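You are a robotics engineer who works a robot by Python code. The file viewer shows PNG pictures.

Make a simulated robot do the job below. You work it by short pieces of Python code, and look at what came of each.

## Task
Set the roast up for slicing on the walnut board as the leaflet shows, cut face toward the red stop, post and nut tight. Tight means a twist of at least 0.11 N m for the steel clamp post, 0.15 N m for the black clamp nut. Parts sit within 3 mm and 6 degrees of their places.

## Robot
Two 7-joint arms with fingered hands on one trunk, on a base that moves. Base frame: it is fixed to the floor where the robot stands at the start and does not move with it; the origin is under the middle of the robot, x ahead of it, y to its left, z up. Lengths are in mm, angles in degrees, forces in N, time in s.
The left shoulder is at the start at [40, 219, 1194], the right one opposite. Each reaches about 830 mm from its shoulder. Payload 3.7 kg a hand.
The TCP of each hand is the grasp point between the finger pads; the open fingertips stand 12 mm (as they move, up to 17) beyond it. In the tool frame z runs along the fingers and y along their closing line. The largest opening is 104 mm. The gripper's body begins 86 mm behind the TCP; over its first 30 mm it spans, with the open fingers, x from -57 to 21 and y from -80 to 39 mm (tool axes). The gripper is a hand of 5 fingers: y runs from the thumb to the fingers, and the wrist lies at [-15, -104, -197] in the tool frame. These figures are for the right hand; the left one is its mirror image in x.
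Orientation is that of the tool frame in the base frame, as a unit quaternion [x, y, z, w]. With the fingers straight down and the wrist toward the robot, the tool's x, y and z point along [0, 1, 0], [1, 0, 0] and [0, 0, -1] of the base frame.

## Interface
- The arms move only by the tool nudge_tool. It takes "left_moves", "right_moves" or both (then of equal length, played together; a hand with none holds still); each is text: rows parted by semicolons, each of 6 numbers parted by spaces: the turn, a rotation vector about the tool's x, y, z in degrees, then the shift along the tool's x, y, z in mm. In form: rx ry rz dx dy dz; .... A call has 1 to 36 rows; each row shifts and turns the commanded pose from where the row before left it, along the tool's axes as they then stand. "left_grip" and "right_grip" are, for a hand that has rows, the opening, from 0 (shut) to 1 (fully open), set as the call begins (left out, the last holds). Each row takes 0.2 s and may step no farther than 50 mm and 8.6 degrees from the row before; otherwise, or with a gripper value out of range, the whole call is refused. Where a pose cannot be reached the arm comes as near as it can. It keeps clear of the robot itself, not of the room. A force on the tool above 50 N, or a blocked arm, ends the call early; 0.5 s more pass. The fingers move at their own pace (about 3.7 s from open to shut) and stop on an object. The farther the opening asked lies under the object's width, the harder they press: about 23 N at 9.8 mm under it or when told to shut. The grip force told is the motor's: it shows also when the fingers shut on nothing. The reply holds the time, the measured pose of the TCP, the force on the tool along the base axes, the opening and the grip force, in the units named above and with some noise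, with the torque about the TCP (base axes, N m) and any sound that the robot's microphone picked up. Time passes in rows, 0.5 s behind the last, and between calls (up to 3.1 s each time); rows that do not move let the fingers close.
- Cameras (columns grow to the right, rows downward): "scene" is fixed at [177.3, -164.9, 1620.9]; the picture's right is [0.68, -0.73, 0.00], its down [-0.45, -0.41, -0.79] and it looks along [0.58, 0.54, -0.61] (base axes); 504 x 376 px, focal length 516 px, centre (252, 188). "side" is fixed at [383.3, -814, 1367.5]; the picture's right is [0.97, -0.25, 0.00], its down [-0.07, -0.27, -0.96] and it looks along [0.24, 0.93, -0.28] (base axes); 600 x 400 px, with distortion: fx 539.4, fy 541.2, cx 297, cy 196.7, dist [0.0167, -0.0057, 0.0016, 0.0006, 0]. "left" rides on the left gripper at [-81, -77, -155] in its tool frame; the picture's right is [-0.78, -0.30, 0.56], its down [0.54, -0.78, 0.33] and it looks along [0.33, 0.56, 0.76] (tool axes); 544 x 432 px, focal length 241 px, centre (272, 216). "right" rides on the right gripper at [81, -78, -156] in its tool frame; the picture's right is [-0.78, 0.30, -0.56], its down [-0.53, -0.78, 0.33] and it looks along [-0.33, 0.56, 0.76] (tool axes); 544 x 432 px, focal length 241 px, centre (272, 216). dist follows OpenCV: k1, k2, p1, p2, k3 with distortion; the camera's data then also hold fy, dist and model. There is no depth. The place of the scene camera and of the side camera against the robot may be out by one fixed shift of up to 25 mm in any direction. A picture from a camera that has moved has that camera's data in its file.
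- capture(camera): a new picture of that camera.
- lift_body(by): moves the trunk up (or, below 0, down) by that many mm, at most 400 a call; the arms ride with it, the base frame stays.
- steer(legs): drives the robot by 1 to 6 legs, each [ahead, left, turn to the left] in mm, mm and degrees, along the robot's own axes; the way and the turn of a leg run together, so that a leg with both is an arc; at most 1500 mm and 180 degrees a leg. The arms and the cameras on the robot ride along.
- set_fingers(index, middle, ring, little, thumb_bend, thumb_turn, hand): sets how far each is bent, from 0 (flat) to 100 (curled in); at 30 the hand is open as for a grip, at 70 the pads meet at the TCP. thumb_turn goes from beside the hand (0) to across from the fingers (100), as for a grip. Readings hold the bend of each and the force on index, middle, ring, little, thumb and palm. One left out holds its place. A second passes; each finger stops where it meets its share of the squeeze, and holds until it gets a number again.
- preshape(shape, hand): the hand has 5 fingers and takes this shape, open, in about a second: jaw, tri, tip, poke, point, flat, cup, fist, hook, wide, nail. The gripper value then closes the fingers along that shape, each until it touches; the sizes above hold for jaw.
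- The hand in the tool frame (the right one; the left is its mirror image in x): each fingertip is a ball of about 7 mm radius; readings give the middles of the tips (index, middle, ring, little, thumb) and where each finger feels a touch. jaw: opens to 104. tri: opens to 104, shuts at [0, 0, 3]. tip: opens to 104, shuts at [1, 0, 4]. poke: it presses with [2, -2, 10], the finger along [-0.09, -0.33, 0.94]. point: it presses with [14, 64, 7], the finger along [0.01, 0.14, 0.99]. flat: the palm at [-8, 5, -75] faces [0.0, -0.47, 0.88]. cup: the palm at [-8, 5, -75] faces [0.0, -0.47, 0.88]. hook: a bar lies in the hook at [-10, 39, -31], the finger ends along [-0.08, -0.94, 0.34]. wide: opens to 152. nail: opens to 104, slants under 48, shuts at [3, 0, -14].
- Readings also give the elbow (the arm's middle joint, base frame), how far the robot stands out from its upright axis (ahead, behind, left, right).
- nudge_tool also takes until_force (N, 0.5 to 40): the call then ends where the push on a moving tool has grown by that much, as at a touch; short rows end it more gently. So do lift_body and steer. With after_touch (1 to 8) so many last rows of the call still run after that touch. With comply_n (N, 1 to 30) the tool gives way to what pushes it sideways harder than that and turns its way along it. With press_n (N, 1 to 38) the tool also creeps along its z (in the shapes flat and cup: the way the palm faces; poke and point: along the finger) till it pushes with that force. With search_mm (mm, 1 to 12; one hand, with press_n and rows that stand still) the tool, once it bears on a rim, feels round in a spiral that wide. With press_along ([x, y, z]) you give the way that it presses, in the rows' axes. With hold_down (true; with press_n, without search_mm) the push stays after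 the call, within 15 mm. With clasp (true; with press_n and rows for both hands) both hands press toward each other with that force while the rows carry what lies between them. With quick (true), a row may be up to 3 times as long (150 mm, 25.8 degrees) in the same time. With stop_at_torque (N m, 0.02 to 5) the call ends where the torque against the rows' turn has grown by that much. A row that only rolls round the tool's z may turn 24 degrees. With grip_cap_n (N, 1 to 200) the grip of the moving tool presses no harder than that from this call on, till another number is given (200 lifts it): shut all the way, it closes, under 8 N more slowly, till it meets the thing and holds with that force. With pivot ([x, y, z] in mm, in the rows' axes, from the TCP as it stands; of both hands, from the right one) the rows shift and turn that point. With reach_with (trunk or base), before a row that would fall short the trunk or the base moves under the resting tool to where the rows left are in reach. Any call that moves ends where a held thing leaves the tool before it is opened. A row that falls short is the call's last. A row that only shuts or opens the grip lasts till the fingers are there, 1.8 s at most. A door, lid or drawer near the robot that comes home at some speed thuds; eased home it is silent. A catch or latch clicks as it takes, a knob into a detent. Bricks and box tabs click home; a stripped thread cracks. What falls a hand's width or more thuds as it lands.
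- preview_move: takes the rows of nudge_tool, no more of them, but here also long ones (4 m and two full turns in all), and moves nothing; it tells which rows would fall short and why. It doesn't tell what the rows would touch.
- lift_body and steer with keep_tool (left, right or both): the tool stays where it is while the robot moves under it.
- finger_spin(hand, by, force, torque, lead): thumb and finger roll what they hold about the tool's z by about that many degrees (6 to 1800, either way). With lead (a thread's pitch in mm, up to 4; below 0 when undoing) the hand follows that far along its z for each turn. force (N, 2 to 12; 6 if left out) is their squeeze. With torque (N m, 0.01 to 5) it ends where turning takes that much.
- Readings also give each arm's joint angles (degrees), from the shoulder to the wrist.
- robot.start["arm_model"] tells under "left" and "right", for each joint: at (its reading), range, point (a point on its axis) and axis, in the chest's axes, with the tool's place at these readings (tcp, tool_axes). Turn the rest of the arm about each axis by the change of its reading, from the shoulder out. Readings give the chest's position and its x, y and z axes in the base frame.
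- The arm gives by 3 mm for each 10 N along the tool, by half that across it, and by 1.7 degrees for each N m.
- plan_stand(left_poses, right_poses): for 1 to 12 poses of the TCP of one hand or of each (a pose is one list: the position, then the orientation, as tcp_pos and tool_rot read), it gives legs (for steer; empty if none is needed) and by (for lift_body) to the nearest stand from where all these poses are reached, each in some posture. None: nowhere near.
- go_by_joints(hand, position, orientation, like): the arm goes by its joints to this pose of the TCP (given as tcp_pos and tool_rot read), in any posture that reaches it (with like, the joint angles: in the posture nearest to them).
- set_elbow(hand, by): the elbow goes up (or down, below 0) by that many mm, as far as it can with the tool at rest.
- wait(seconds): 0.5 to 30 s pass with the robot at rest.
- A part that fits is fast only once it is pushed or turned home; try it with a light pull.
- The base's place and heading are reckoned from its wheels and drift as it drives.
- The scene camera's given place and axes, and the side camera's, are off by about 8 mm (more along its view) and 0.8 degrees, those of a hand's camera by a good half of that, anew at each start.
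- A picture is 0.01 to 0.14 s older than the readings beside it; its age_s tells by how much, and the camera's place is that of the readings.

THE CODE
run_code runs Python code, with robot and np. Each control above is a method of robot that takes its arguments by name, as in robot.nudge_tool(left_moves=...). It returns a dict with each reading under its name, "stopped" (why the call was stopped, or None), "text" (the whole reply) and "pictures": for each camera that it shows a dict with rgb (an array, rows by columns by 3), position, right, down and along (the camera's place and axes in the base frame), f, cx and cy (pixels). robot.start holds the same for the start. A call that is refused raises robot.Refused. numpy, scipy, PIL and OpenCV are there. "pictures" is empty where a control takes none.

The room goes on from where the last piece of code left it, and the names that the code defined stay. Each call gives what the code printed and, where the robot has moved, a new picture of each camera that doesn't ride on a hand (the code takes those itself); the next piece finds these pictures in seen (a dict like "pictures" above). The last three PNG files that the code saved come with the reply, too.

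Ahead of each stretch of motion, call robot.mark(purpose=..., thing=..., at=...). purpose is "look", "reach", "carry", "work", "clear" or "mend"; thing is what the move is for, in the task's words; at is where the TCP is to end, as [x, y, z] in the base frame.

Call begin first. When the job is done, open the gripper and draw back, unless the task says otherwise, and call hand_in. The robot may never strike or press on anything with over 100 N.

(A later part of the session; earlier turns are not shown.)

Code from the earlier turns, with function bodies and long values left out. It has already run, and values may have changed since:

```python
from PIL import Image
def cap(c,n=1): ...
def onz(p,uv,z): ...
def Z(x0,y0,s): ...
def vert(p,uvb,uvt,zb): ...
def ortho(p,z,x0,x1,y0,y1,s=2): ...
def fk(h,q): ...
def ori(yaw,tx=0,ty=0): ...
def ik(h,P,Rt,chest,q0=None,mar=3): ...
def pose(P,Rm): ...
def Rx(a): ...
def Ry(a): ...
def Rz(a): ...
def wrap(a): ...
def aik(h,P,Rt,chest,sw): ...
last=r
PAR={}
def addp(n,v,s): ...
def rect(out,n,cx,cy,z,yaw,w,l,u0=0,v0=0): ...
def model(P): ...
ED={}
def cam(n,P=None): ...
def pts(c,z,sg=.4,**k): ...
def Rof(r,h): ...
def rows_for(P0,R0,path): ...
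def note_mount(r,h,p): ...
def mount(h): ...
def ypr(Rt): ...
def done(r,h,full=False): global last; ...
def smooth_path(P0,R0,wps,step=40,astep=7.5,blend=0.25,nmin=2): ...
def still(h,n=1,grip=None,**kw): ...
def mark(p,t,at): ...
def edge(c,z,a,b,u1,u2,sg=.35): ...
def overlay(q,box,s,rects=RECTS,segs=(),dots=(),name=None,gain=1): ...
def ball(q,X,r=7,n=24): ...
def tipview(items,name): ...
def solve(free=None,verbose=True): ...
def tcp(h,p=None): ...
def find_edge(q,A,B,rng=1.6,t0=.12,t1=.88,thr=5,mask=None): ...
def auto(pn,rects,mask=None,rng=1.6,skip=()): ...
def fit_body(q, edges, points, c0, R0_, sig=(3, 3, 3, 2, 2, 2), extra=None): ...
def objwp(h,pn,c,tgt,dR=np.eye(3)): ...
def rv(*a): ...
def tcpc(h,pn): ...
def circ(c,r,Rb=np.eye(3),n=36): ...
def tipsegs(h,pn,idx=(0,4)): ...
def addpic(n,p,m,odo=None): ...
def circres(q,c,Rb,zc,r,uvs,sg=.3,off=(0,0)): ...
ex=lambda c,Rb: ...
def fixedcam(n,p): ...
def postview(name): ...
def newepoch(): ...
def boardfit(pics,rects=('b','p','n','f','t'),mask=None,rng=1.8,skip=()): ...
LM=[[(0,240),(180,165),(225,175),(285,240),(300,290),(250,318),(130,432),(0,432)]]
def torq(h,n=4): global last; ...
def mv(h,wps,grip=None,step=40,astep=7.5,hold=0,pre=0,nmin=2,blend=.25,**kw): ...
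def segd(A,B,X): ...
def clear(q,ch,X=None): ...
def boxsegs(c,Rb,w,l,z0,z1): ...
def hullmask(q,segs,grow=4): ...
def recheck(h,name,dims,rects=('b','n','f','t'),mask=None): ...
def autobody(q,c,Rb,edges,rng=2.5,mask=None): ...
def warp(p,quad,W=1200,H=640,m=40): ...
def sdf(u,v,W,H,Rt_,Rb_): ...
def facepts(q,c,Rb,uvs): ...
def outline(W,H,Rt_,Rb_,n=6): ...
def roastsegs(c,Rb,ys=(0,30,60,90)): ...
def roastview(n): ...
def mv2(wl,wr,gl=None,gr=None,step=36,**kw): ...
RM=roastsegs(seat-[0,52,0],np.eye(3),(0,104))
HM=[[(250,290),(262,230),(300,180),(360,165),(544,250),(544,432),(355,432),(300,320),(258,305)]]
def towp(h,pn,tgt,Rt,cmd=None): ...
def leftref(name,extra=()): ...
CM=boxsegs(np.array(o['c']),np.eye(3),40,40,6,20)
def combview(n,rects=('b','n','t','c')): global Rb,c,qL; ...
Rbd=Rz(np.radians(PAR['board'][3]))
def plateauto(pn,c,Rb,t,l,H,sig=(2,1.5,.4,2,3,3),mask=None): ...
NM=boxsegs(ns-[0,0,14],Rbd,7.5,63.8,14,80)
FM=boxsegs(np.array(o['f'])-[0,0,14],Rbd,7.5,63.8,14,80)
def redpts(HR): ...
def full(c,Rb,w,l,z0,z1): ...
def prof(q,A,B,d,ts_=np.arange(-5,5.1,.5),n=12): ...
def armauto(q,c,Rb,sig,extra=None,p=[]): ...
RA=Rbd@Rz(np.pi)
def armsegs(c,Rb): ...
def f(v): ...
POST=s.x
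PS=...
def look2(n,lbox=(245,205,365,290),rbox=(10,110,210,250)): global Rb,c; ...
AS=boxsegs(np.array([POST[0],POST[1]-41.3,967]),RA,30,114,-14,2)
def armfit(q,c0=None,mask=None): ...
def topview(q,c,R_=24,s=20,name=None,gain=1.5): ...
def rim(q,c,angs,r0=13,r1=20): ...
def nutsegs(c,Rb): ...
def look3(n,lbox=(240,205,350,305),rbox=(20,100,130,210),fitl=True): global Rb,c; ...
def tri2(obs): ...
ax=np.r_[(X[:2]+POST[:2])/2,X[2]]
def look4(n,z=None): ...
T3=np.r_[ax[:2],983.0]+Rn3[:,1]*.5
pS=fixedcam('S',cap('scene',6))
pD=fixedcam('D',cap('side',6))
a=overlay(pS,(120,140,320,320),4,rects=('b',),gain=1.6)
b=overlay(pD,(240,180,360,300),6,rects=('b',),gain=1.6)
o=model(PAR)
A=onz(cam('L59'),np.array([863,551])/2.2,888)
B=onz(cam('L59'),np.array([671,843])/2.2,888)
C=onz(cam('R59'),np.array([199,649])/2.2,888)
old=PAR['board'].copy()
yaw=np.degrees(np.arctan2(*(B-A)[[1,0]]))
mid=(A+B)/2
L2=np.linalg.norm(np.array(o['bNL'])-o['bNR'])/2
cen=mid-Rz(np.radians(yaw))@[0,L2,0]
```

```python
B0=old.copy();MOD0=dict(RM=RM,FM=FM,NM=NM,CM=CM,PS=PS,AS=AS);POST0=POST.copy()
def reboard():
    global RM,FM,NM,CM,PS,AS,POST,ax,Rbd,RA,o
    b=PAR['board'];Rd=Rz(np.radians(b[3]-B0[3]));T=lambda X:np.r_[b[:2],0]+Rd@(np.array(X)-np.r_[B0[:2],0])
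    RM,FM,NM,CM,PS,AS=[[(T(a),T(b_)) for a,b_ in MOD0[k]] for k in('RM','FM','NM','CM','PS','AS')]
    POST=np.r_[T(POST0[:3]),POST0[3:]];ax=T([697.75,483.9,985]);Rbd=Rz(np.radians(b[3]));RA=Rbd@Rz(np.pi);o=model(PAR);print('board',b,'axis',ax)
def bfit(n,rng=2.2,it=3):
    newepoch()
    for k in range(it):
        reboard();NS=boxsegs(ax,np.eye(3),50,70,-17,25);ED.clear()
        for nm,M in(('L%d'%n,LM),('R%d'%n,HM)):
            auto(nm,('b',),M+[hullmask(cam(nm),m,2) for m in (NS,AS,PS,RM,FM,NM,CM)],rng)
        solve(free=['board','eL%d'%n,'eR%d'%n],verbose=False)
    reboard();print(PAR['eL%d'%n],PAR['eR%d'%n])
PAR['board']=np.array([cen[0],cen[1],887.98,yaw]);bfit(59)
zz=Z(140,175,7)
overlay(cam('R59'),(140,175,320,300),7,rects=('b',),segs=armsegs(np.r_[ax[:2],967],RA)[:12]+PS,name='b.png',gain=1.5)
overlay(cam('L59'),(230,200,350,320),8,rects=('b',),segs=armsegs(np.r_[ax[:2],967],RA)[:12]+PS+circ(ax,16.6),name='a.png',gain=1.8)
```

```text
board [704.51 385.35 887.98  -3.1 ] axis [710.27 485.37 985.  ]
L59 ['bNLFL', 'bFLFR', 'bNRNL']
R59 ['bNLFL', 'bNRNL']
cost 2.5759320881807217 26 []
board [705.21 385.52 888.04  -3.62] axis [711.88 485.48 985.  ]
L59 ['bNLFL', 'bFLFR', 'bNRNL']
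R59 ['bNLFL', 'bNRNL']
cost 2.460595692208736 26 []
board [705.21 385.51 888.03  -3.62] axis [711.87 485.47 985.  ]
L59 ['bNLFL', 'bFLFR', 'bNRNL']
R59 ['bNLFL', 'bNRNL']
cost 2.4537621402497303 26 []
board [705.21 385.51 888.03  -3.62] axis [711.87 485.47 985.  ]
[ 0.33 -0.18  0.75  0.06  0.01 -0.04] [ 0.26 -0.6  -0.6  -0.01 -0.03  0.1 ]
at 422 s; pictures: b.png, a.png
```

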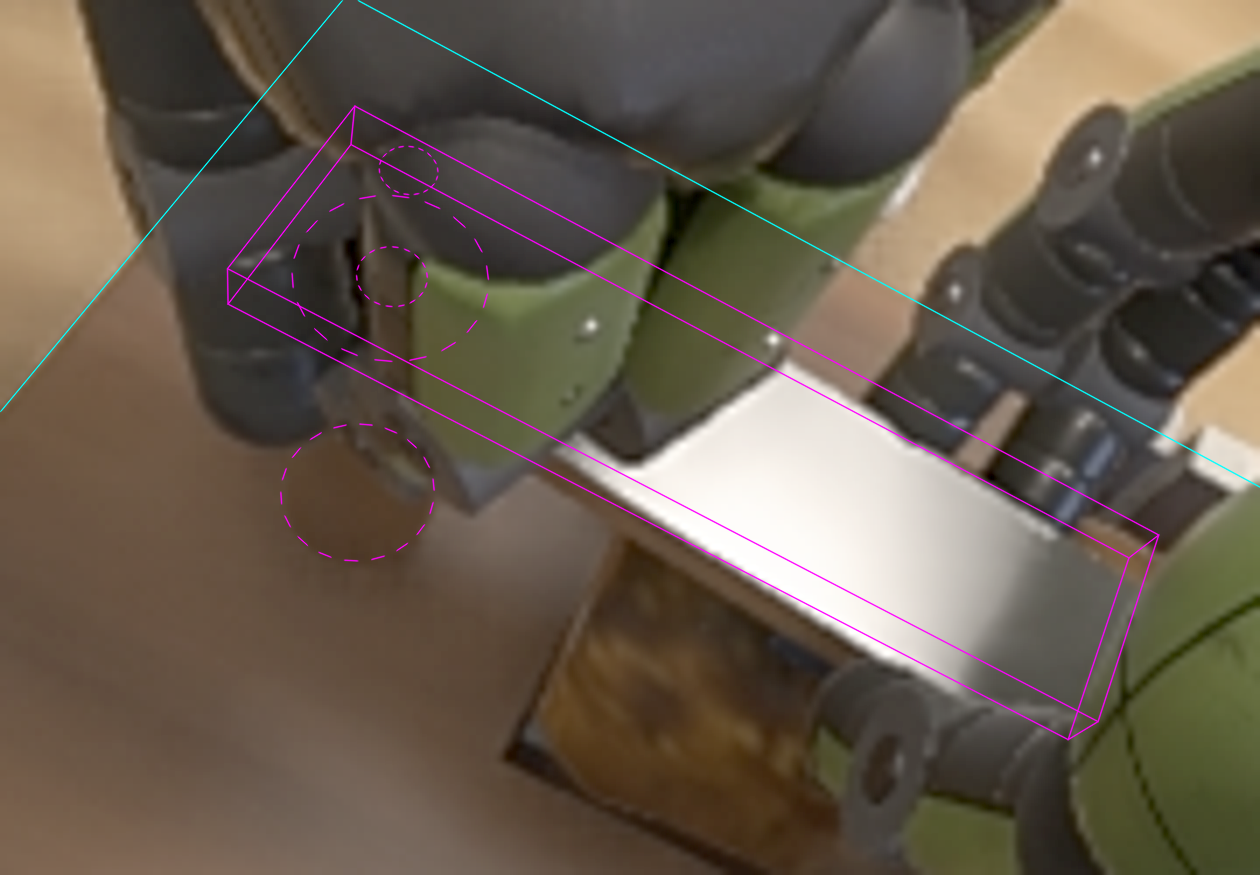

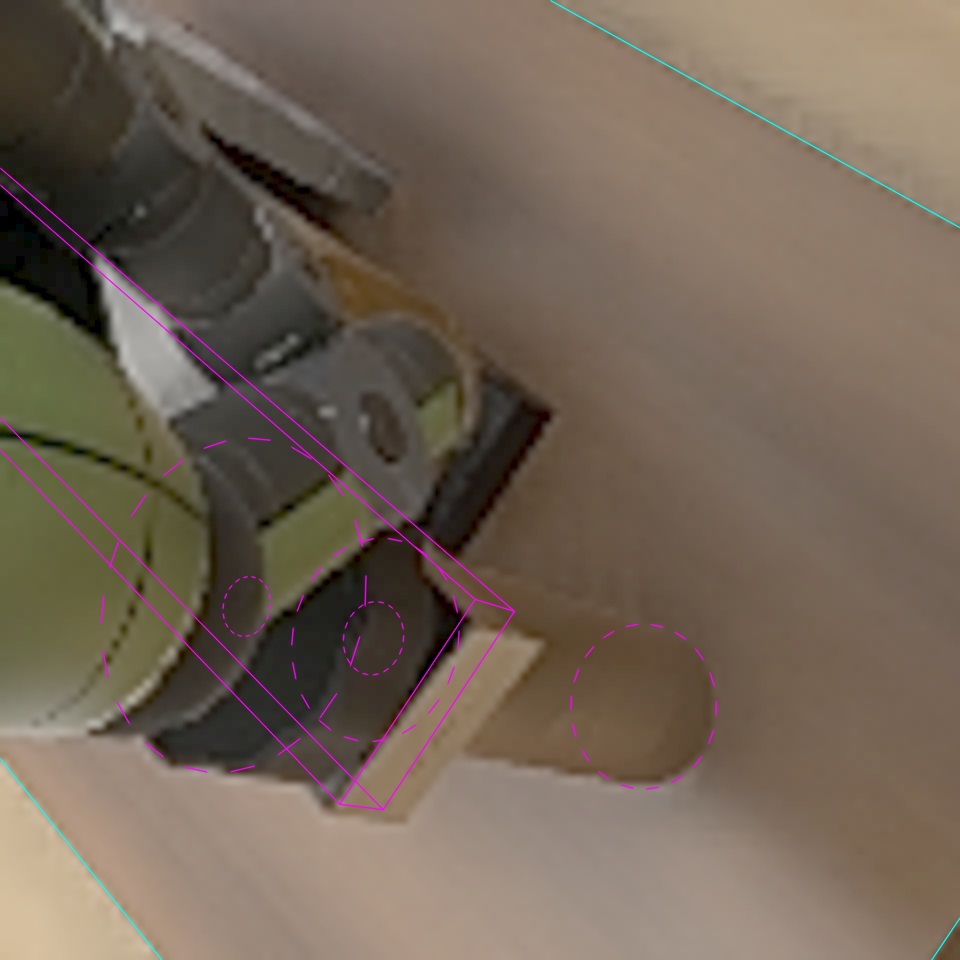

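```python
q=cam('R59')
for a_,b_ in(((555,445),(960,690)),((785,362),(1055,535))):
    A,B=onz(q,zz(*a_),967.3),onz(q,zz(*b_),967.5);print(Rbd.T@(A-ax),Rbd.T@(B-ax))
P,Rt=tcp('left');Ph=np.array([ax[0]-2,ax[1]+4,1028.])
mark('mend','black clamp nut',Ph)
path=[(P+[-2,0,1],Rt),(P+[-4,0,5],Rt),(P+[-4,0,14],Rt)]+smooth_path(P+[-4,0,14],Rt,[(P+[-3,0,28],Rt),(Ph,ori(-75))],12,7.5,.3,2)
r=done(robot.nudge_tool(left_moves=rows_for(P,Rt,path)),'left')
r=done(robot.preshape(shape='tri',hand='left'),'left');done(r,'right')
addpic('L60',cap('left',6),'mL');addpic('R60',cap('right',6),'mR');bfit(60)
overlay(cam('R60'),(140,165,320,290),7,rects=('b',),segs=armsegs(np.r_[ax[:2],967],RA)[:12]+circ(ax,4.2),name='b.png',gain=1.5)
overlay(cam('L60'),(230,150,380,320),6,rects=('b',),segs=armsegs(np.r_[ax[:2],967],RA)[:12]+circ(ax,4.2),name='a.png',gain=1.6)
topview(cam('L60'),ax,name='c.png',gain=2.2)
```

```text
[-13.61 -26.82 -17.7 ] [-17.38 -79.4  -17.5 ]
[  9.45 -45.28 -17.7 ] [  5.75 -83.51 -17.5 ]
t 423.0 stopped: stopped in row 4 (left hand): the held thing left the tool; the commanded pose is now the measured one | tcp [ 694.42  483.79 1001.71] yaw,tx,ty [-121.99    0.27    0.14]
   tcp_pos: [694.5, 483.3, 1000.9] | contact_force: [-0.1, 0.2, -0.4] | torque: [0.03, 0.0, -0.02] | grip_width: 0.0 | grasp_force: 20.8 | bend: [70.0, 96.0, 98.0, 99.0, 70.0, 99.0] | finger forces: [0.0, 0.0, 0.0, 0.0, 0.0, 0.0] | fingertips: [[-0.6, 6.8, 3.4], [8.0, -4.6, -52.4], [23.9, -6.8, -60.3], [36.3, -6.9, -66.4], [-9.3, 4.0, 0.2]] | joint angles: [84.2, 49.8, -81.1, 101.7, 121.7, -82.6, -71.3] | elbow: [562.2, 778.1, 1176.0] | left joints allow a turn about the tool's z of: [130.0, -170.0] | chest position: [304.5, 330.6, 1195.1] | stopped in row 4 (left hand): the held thing left the tool; the commanded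 pose is now the measured one
t 423.9 stopped: None | tcp [ 694.37  483.95 1001.46] yaw,tx,ty [-121.99    0.27    0.14]
   tcp_pos: [694.4, 483.5, 1000.7] | contact_force: [0.3, -0.5, 1.0] | torque: [0.02, 0.01, 0.04] | grip_width: 93.1 | grasp_force: 0.2 | bend: [33.0, 37.0, 97.0, 98.0, 35.0, 98.0] | finger forces: [0.0, 0.0, 0.1, 0.1, 0.0, 0.0] | fingertips: [[-6.8, 53.2, 5.5], [8.2, 49.1, 4.8], [25.6, -6.6, -59.1], [36.8, -7.8, -64.9], [-0.4, -57.2, 2.1]] | joint angles: [84.2, 49.8, -81.2, 101.6, 121.6, -82.6, -71.4] | elbow: [562.2, 778.1, 1176.0] | chest position: [304.1, 330.8, 1195.1]
t 423.9 stopped: None | tcp [701.2  412.56 967.94] yaw,tx,ty [-0.47  0.15 15.14]
   tcp_pos: [701.2, 412.6, 968.8] | contact_force: [1.9, -1.0, 0.3] | torque: [0.0, 0.02, -0.1] | grip_width: 21.9 | grasp_force: 6.2 | bend: [60.0, 62.0, 100.0, 100.0, 62.0, 100.0] | finger forces: [4.9, 1.7, 0.1, 0.1, 4.6, 0.0] | fingertips: [[10.5, 18.5, 5.2], [-8.8, 17.9, 3.2], [-25.1, -4.5, -65.8], [-37.3, -4.9, -70.7], [0.0, -18.5, 2.9]] | touch: [[10.6, 14.9, 4.8], [-9.0, 11.7, 3.0], -, -, [-0.3, -12.5, 2.8]] | joint angles: [106.3, 8.1, -112.2, 118.4, -127.2, 69.4, -51.4] | elbow: [649.6, 87.3, 1278.2] | chest position: [304.1, 330.8, 1195.1]
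board [705.21 385.51 888.03  -3.62] axis [711.87 485.47 985.  ]
L60 ['bNLFL', 'bFLFR', 'bNRNL']
R60 ['bNLFL', 'bNRNL']
cost 4.345305528387016 26 []
board [705.37 385.33 888.11  -3.61] axis [712.03 485.29 985.  ]
L60 ['bNLFL', 'bFLFR', 'bNRNL']
R60 ['bNLFL', 'bNRNL']
cost 4.398780366992453 26 []
board [705.37 385.33 888.11  -3.61] axis [712.03 485.29 985.  ]
L60 ['bNLFL', 'bFLFR', 'bNRNL']
R60 ['bNLFL', 'bNRNL']
cost 4.374660920635793 26 []
board [705.38 385.33 888.11  -3.61] axis [712.02 485.3  985.  ]
[ 0.39  0.54  1.38 -0.02  0.04  0.03] [ 0.19 -0.58 -0.74 -0.12  0.    0.01]
at 424 s; pictures: scene, side, b.png, a.png, c.png
```

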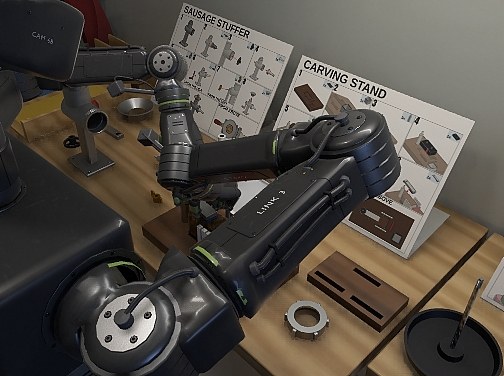

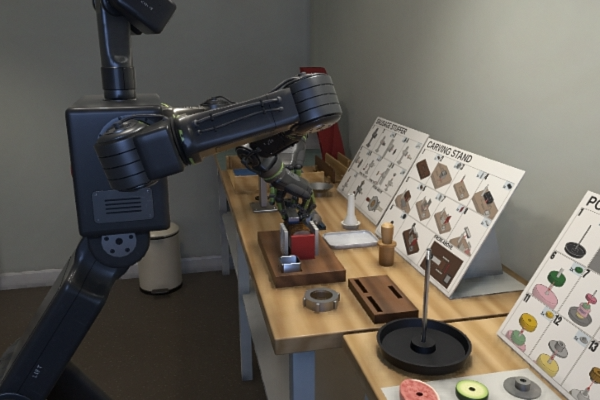

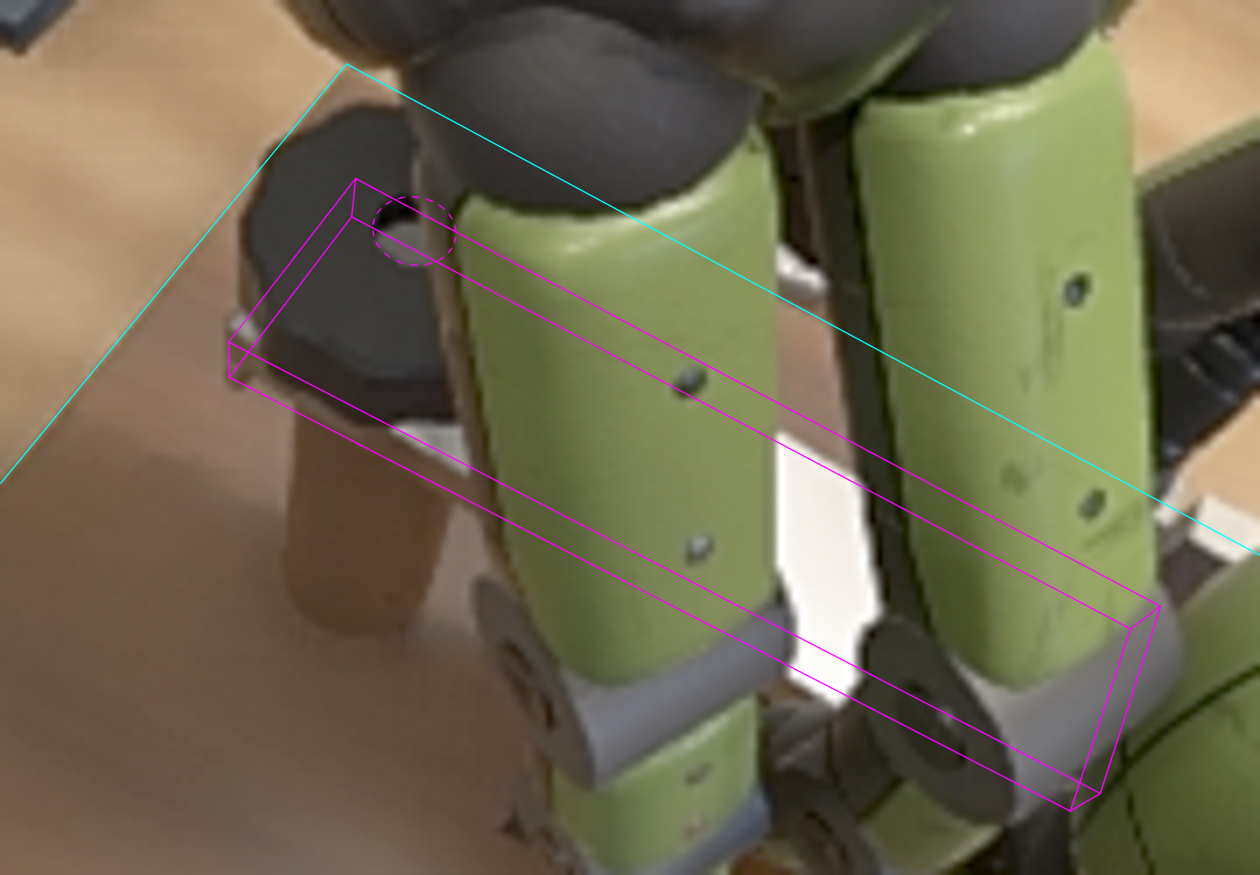

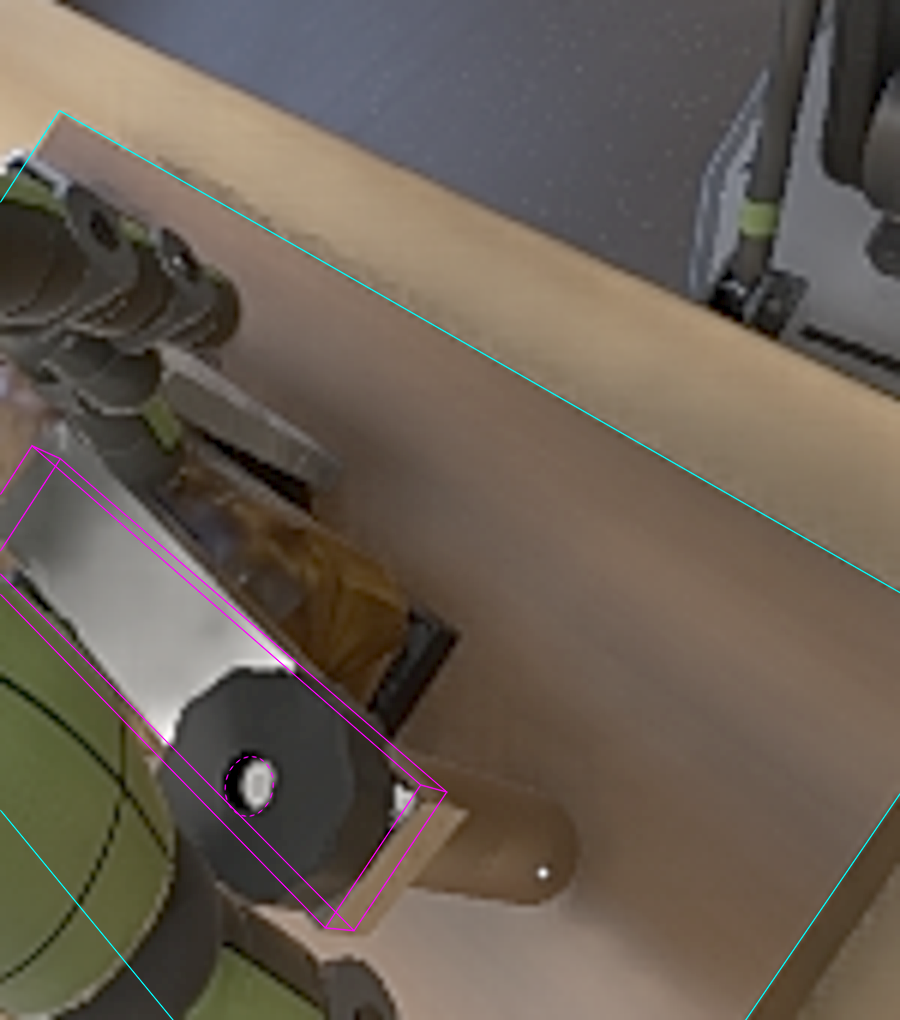

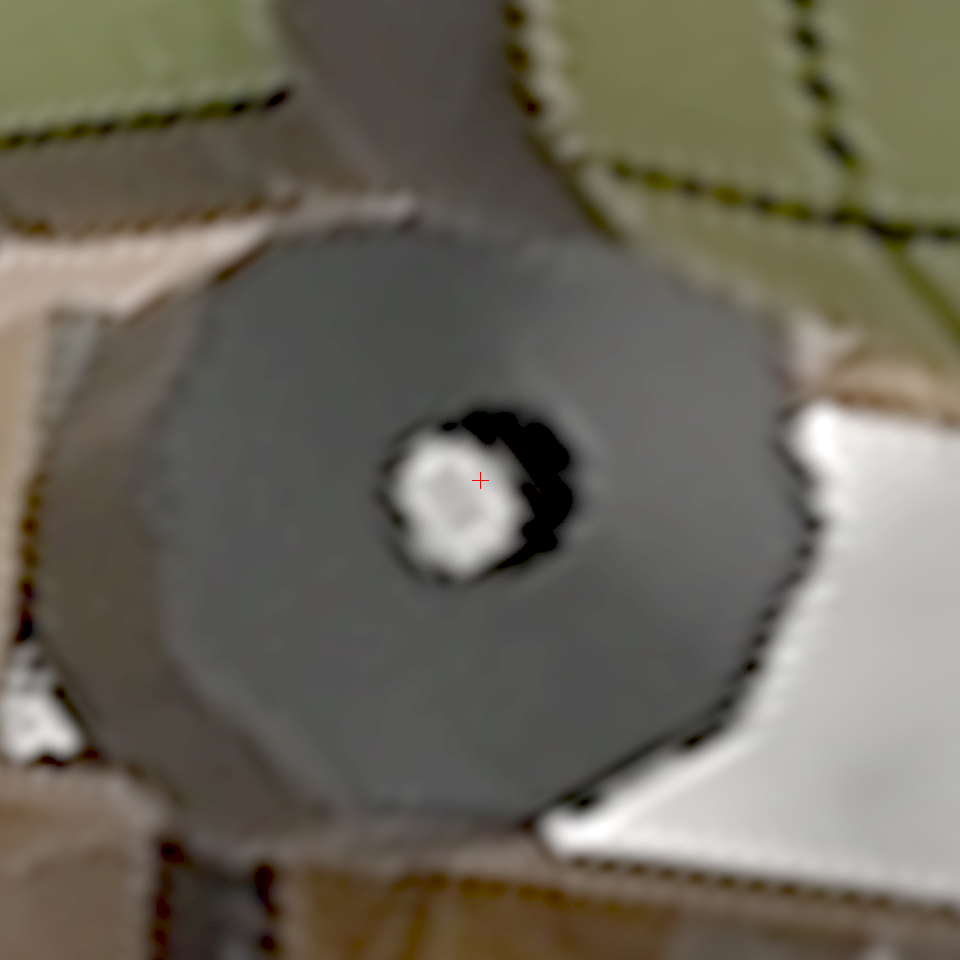

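```python
Rn4=ori(-93);T4=np.r_[ax[:2]+[-.3,0],983.5]+Rn4[:,1]*1.5
mark('mend','clamp arm',[707.7,412,968])
Pl,Rl=tcp('left');Pr,Rr_=tcp('right');w=towp('left','L60',T4,Rn4)
pl=smooth_path(Pl,Rl,[(w[0]+[0,0,17],w[1]),w],8,5,.3,10);n=len(pl);print(n)
pr=[(Pr+np.array([6.5,-.5,-.6])*min(1,(k+1)/(n-1)),Rz(np.radians(-3*min(1,(k+1)/(n-1))))@Rr_) for k in range(n)]
r=robot.nudge_tool(left_moves=rows_for(Pl,Rl,pl),right_moves=rows_for(Pr,Rr_,pr),left_grip=42/104);done(r,'left');done(r,'right')
def look5(n):
    addpic('L%d'%n,cap('left',6),'mL');addpic('R%d'%n,cap('right',6),'mR');bfit(n,it=2)
    print(tcpc('left','L%d'%n)[0],tcpc('right','R%d'%n)[0])
    overlay(cam('R%d'%n),(140,170,320,295),7,rects=('b',),segs=armsegs(np.r_[ax[:2],967],RA)[:12]+circ(ax,4.2),name='b.png',gain=1.5)
    overlay(cam('L%d'%n),(220,150,370,320),6,rects=('b',),segs=armsegs(np.r_[ax[:2],967],RA)[:12]+circ(ax,4.2),name='a.png',gain=1.6)
    topview(cam('L%d'%n),ax,name='c.png',gain=2.2)
look5(61)
```

```text
10
t 426.7 stopped: None | tcp [711.65 484.1  984.44] yaw,tx,ty [-93.22  -0.12  -0.07]
   tcp_pos: [711.3, 484.2, 984.1] | contact_force: [0.9, -0.8, -0.6] | torque: [0.01, -0.04, 0.01] | grip_width: 42.0 | grasp_force: 0.0 | bend: [54.0, 54.0, 95.0, 96.0, 54.0, 100.0] | finger forces: [0.0, 0.0, 0.1, 0.0, 0.0, 0.1] | fingertips: [[-8.8, 27.2, 3.3], [8.9, 28.3, 4.4], [24.1, -7.3, -55.9], [35.5, -7.4, -61.8], [0.1, -29.0, 2.6]] | joint angles: [83.0, 56.5, -83.6, 108.2, 112.9, -64.9, -47.4] | elbow: [530.5, 802.8, 1173.9] | left joints allow a turn about the tool's z of: [150.0, -140.0] | right joints allow a turn about the tool's z of: [340.0, -150.0] | chest position: [304.2, 330.7, 1195.5]
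t 426.7 stopped: None | tcp [706.52 412.8  967.38] yaw,tx,ty [-3.17 -0.09 15.37]
   tcp_pos: [706.8, 412.8, 967.4] | contact_force: [-2.7, 1.7, 2.8] | torque: [-0.01, 0.06, -0.02] | grip_width: 22.3 | grasp_force: 6.1 | bend: [62.0, 62.0, 100.0, 100.0, 61.0, 100.0] | finger forces: [2.6, 0.9, 0.1, 0.0, 6.0, 0.1] | fingertips: [[8.8, 18.4, 4.8], [-8.8, 17.9, 3.2], [-25.1, -4.5, -65.8], [-37.3, -4.9, -70.7], [-1.4, -19.9, 2.6]] | touch: [[8.2, 11.9, 4.2], [-8.6, 12.0, 3.9], -, -, [-0.7, -13.2, 3.0]] | joint angles: [105.8, 7.5, -112.2, 117.3, -127.0, 70.9, -49.6] | elbow: [648.4, 85.9, 1277.1] | left joints allow a turn about the tool's z of: [150.0, -140.0] | right joints allow a turn about the tool's z of: [340.0, -150.0] | chest position: [304.2, 330.7, 1195.5]
board [705.38 385.33 888.11  -3.61] axis [712.02 485.3  985.  ]
L61 ['bNLFL', 'bFLFR', 'bNRNL']
R61 ['bNLFL', 'bNRNL']
cost 0.8005918343916404 26 []
board [705.88 385.58 888.13  -3.53] axis [712.39 485.55 985.  ]
L61 ['bNLFL', 'bFLFR', 'bNRNL']
R61 ['bNLFL', 'bNRNL']
cost 0.8280174005494102 26 []
board [705.89 385.58 888.13  -3.53] axis [712.39 485.55 985.  ]
[ 0.6   0.16 -0.01 -0.02  0.06 -0.03] [ 0.21 -0.03  0.26  0.05  0.07  0.01]
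[711.49 484.45 984.26] [706.65 412.43 967.35]
at 427 s; pictures: scene, side, b.png, a.png, c.png
```

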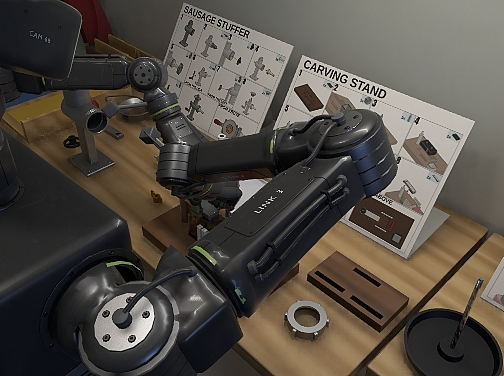

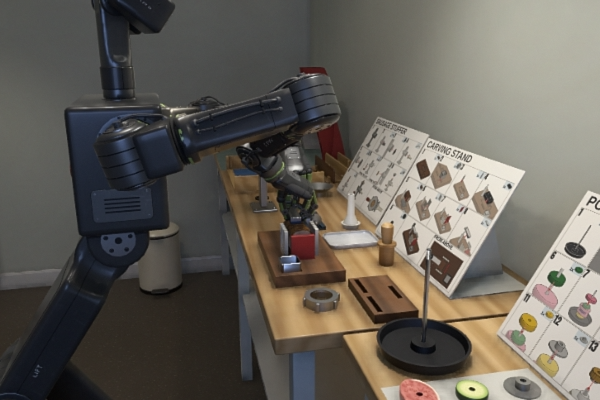

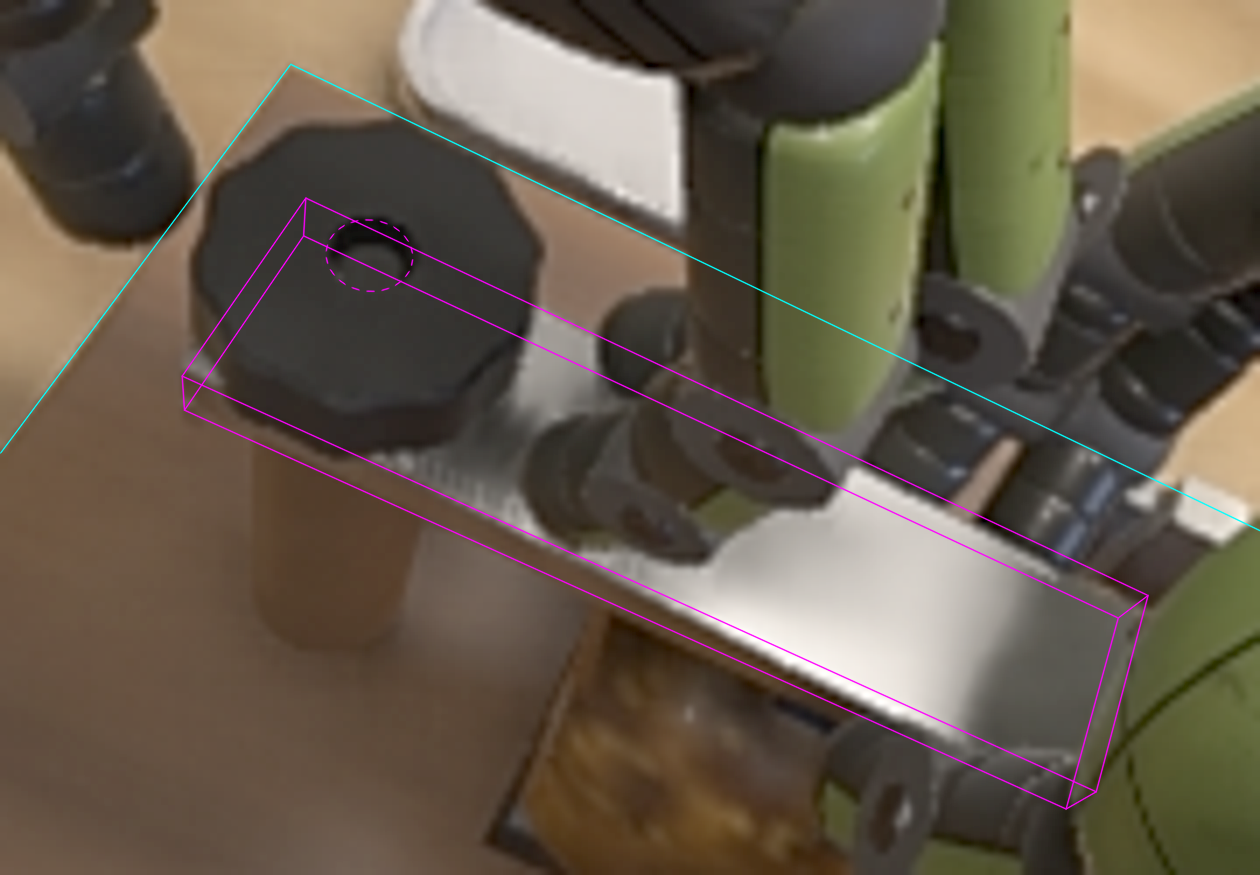

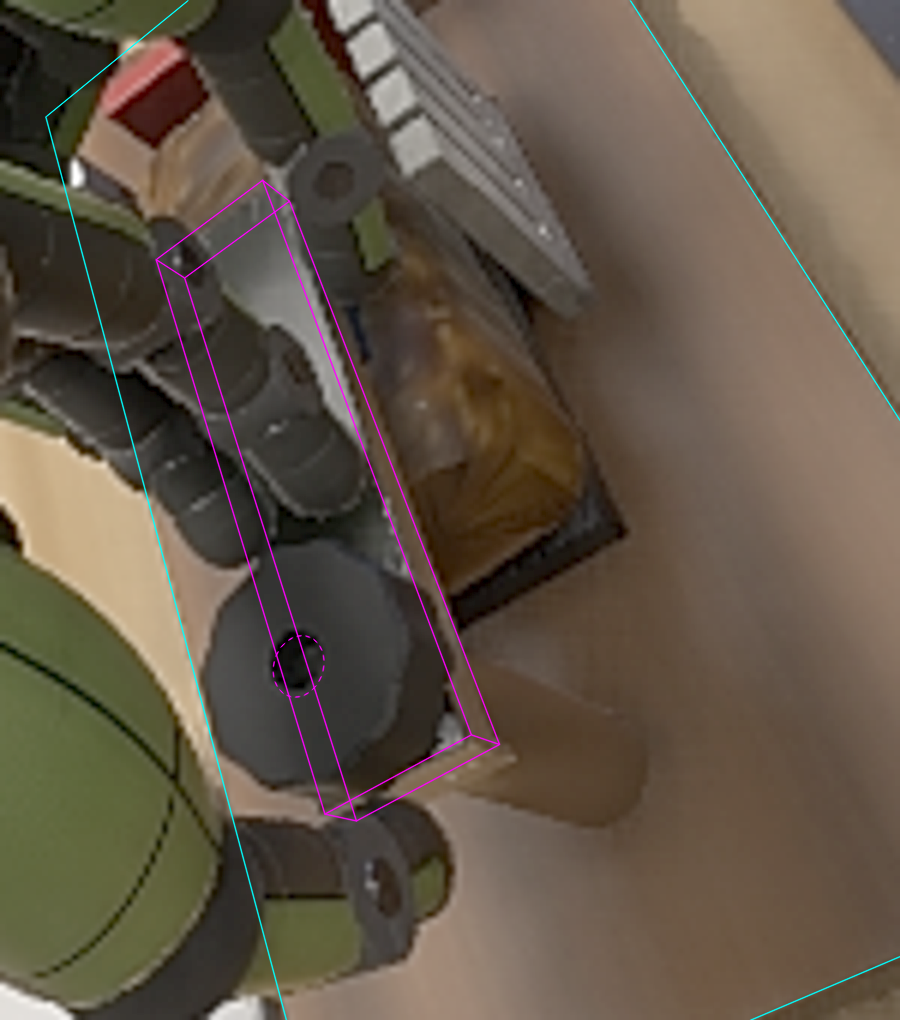

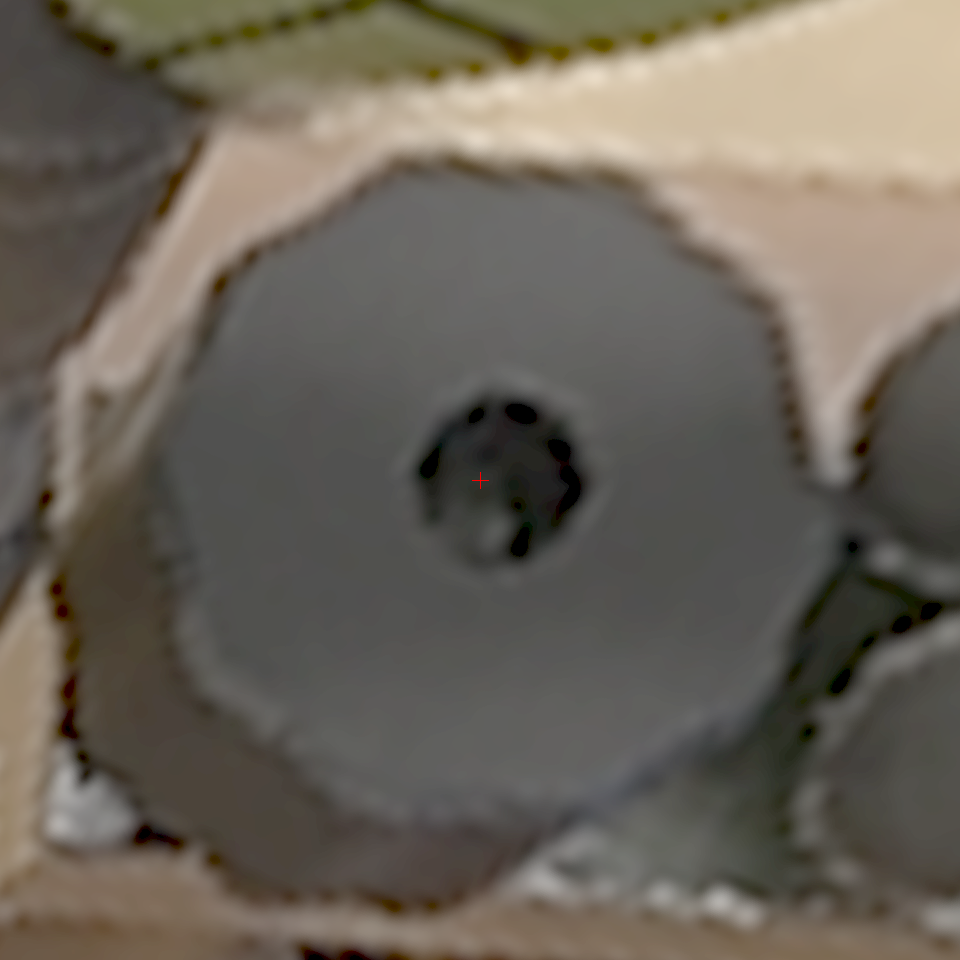

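```python
Pl,Rl=tcp('left');Pr,Rr_=tcp('right')
dl=np.array([.8,-.5,-1.0]);dr=np.array([2.6,-.1,.7])
r=robot.nudge_tool(left_moves=rows_for(Pl,Rl,[(Pl+dl*k,Rz(np.radians(-1.5*k))@Rl) for k in(.3,.6,.85,1)]),right_moves=rows_for(Pr,Rr_,[(Pr+dr*k,Rr_) for k in(.3,.6,.85,1)]));done(r,'left');done(r,'right')
mark('work','black clamp nut',T4)
still('left',2,grip=0,grip_cap_n=14);done(last,'right')
look5(62)
```

```text
t 427.7 stopped: None | tcp [710.7  482.66 983.92] yaw,tx,ty [-94.41  -0.09   0.09]
   tcp_pos: [711.1, 482.6, 983.6] | contact_force: [0.4, 0.2, 0.6] | torque: [0.05, -0.01, -0.03] | grip_width: 42.0 | grasp_force: 0.0 | bend: [54.0, 54.0, 95.0, 96.0, 54.0, 100.0] | finger forces: [0.0, 0.0, 0.1, 0.1, 0.0, 0.0] | fingertips: [[-8.8, 27.2, 3.3], [8.9, 28.3, 4.4], [24.1, -7.3, -55.9], [35.5, -7.4, -61.8], [0.1, -29.0, 2.6]] | joint angles: [82.8, 56.2, -83.5, 107.9, 113.0, -65.3, -48.5] | elbow: [534.7, 801.8, 1175.4] | left joints allow a turn about the tool's z of: [150.0, -130.0] | right joints allow a turn about the tool's z of: [340.0, -150.0] | chest position: [304.3, 330.4, 1195.5]
t 427.7 stopped: None | tcp [708.44 412.13 967.59] yaw,tx,ty [-3.16 -0.03 15.24]
   tcp_pos: [708.6, 412.5, 967.6] | contact_force: [-3.1, 0.4, 0.7] | torque: [0.04, 0.06, 0.02] | grip_width: 22.8 | grasp_force: 6.4 | bend: [62.0, 62.0, 100.0, 100.0, 61.0, 100.0] | finger forces: [2.2, 0.9, 0.0, 0.0, 5.9, 0.1] | fingertips: [[9.5, 17.0, 3.8], [-8.8, 17.9, 3.2], [-25.1, -4.5, -65.8], [-37.3, -4.9, -70.7], [-1.4, -19.9, 2.6]] | touch: [[8.5, 12.1, 3.8], [-9.0, 10.8, 3.4], -, -, [-0.5, -13.6, 2.8]] | joint angles: [105.8, 7.5, -112.2, 116.9, -126.8, 70.7, -50.0] | elbow: [648.4, 85.9, 1277.1] | left joints allow a turn about the tool's z of: [150.0, -130.0] | right joints allow a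 turn about the tool's z of: [340.0, -150.0] | chest position: [304.3, 330.4, 1195.5]
t 429.6 stopped: None | tcp [710.42 482.25 984.2 ] yaw,tx,ty [-94.39  -0.09   0.07]
   tcp_pos: [710.8, 482.2, 983.9] | contact_force: [-0.4, -0.7, 1.6] | mean force: [0.05, -0.34, 0.26] | torque: [0.0, 0.01, 0.01] | grip_width: 24.4 | grasp_force: 9.9 | bend: [62.0, 62.0, 100.0, 100.0, 58.0, 100.0] | finger forces: [4.7, 5.5, 0.0, 0.0, 9.1, 0.1] | fingertips: [[-9.5, 16.7, 3.6], [8.5, 17.3, 3.4], [25.2, -7.4, -61.5], [36.0, -7.4, -67.3], [-0.3, -24.9, 3.2]] | touch: [[-6.9, 12.0, 4.2], [8.6, 13.8, 3.7], -, -, [1.3, -19.7, 3.0]] | joint angles: [82.8, 56.2, -83.5, 107.9, 113.1, -65.4, -48.5] | elbow: [534.7, 801.8, 1175.4] | left joints allow a turn about the tool's z of: [150.0, -130.0] | chest position: [303.8, 330.5, 1195.1]
t 429.6 stopped: None | tcp [709.39 412.28 967.87] yaw,tx,ty [-3.14 -0.   15.21]
   tcp_pos: [709.7, 412.2, 968.4] | contact_force: [-3.0, -1.0, 1.7] | mean force: [-2.94, -0.04, 0.96] | torque: [0.01, -0.01, 0.06] | grip_width: 22.8 | grasp_force: 5.9 | bend: [62.0, 62.0, 100.0, 100.0, 61.0, 100.0] | finger forces: [2.1, 0.9, 0.0, 0.0, 6.0, 0.0] | fingertips: [[9.5, 17.0, 3.8], [-8.8, 17.9, 3.2], [-25.1, -4.5, -65.8], [-37.3, -4.9, -70.7], [-0.6, -19.9, 2.7]] | touch: [[8.9, 12.1, 4.6], [-8.9, 12.0, 2.8], -, -, [0.7, -14.1, 2.8]] | joint angles: [105.8, 7.6, -112.2, 116.8, -126.8, 70.6, -50.2] | elbow: [648.4, 85.9, 1277.1] | left joints allow a turn about the tool's z of: [150.0, -130.0] | chest position: [303.8, 330.5, 1195.1]
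board [705.89 385.58 888.13  -3.53] axis [712.39 485.55 985.  ]
L62 ['bNLFL', 'bFLFR', 'bNRNL']
R62 ['bNLFL', 'bNRNL']
cost 2.616164590197686 26 []
board [705.62 384.92 888.17  -3.52] axis [712.11 484.89 985.  ]
L62 ['bNLFL', 'bFLFR', 'bNRNL']
R62 ['bNLFL', 'bNRNL']
cost 2.5993774491346575 26 []
board [705.62 384.93 888.17  -3.52] axis [712.12 484.9  985.  ]
[ 0.11  0.72  0.43 -0.09 -0.05 -0.01] [ 0.51 -0.17 -0.21 -0.09  0.06  0.01]
[710.78 482.82 983.9 ] [708.99 411.73 967.74]
at 430 s; pictures: scene, side, b.png, a.png, c.png
```

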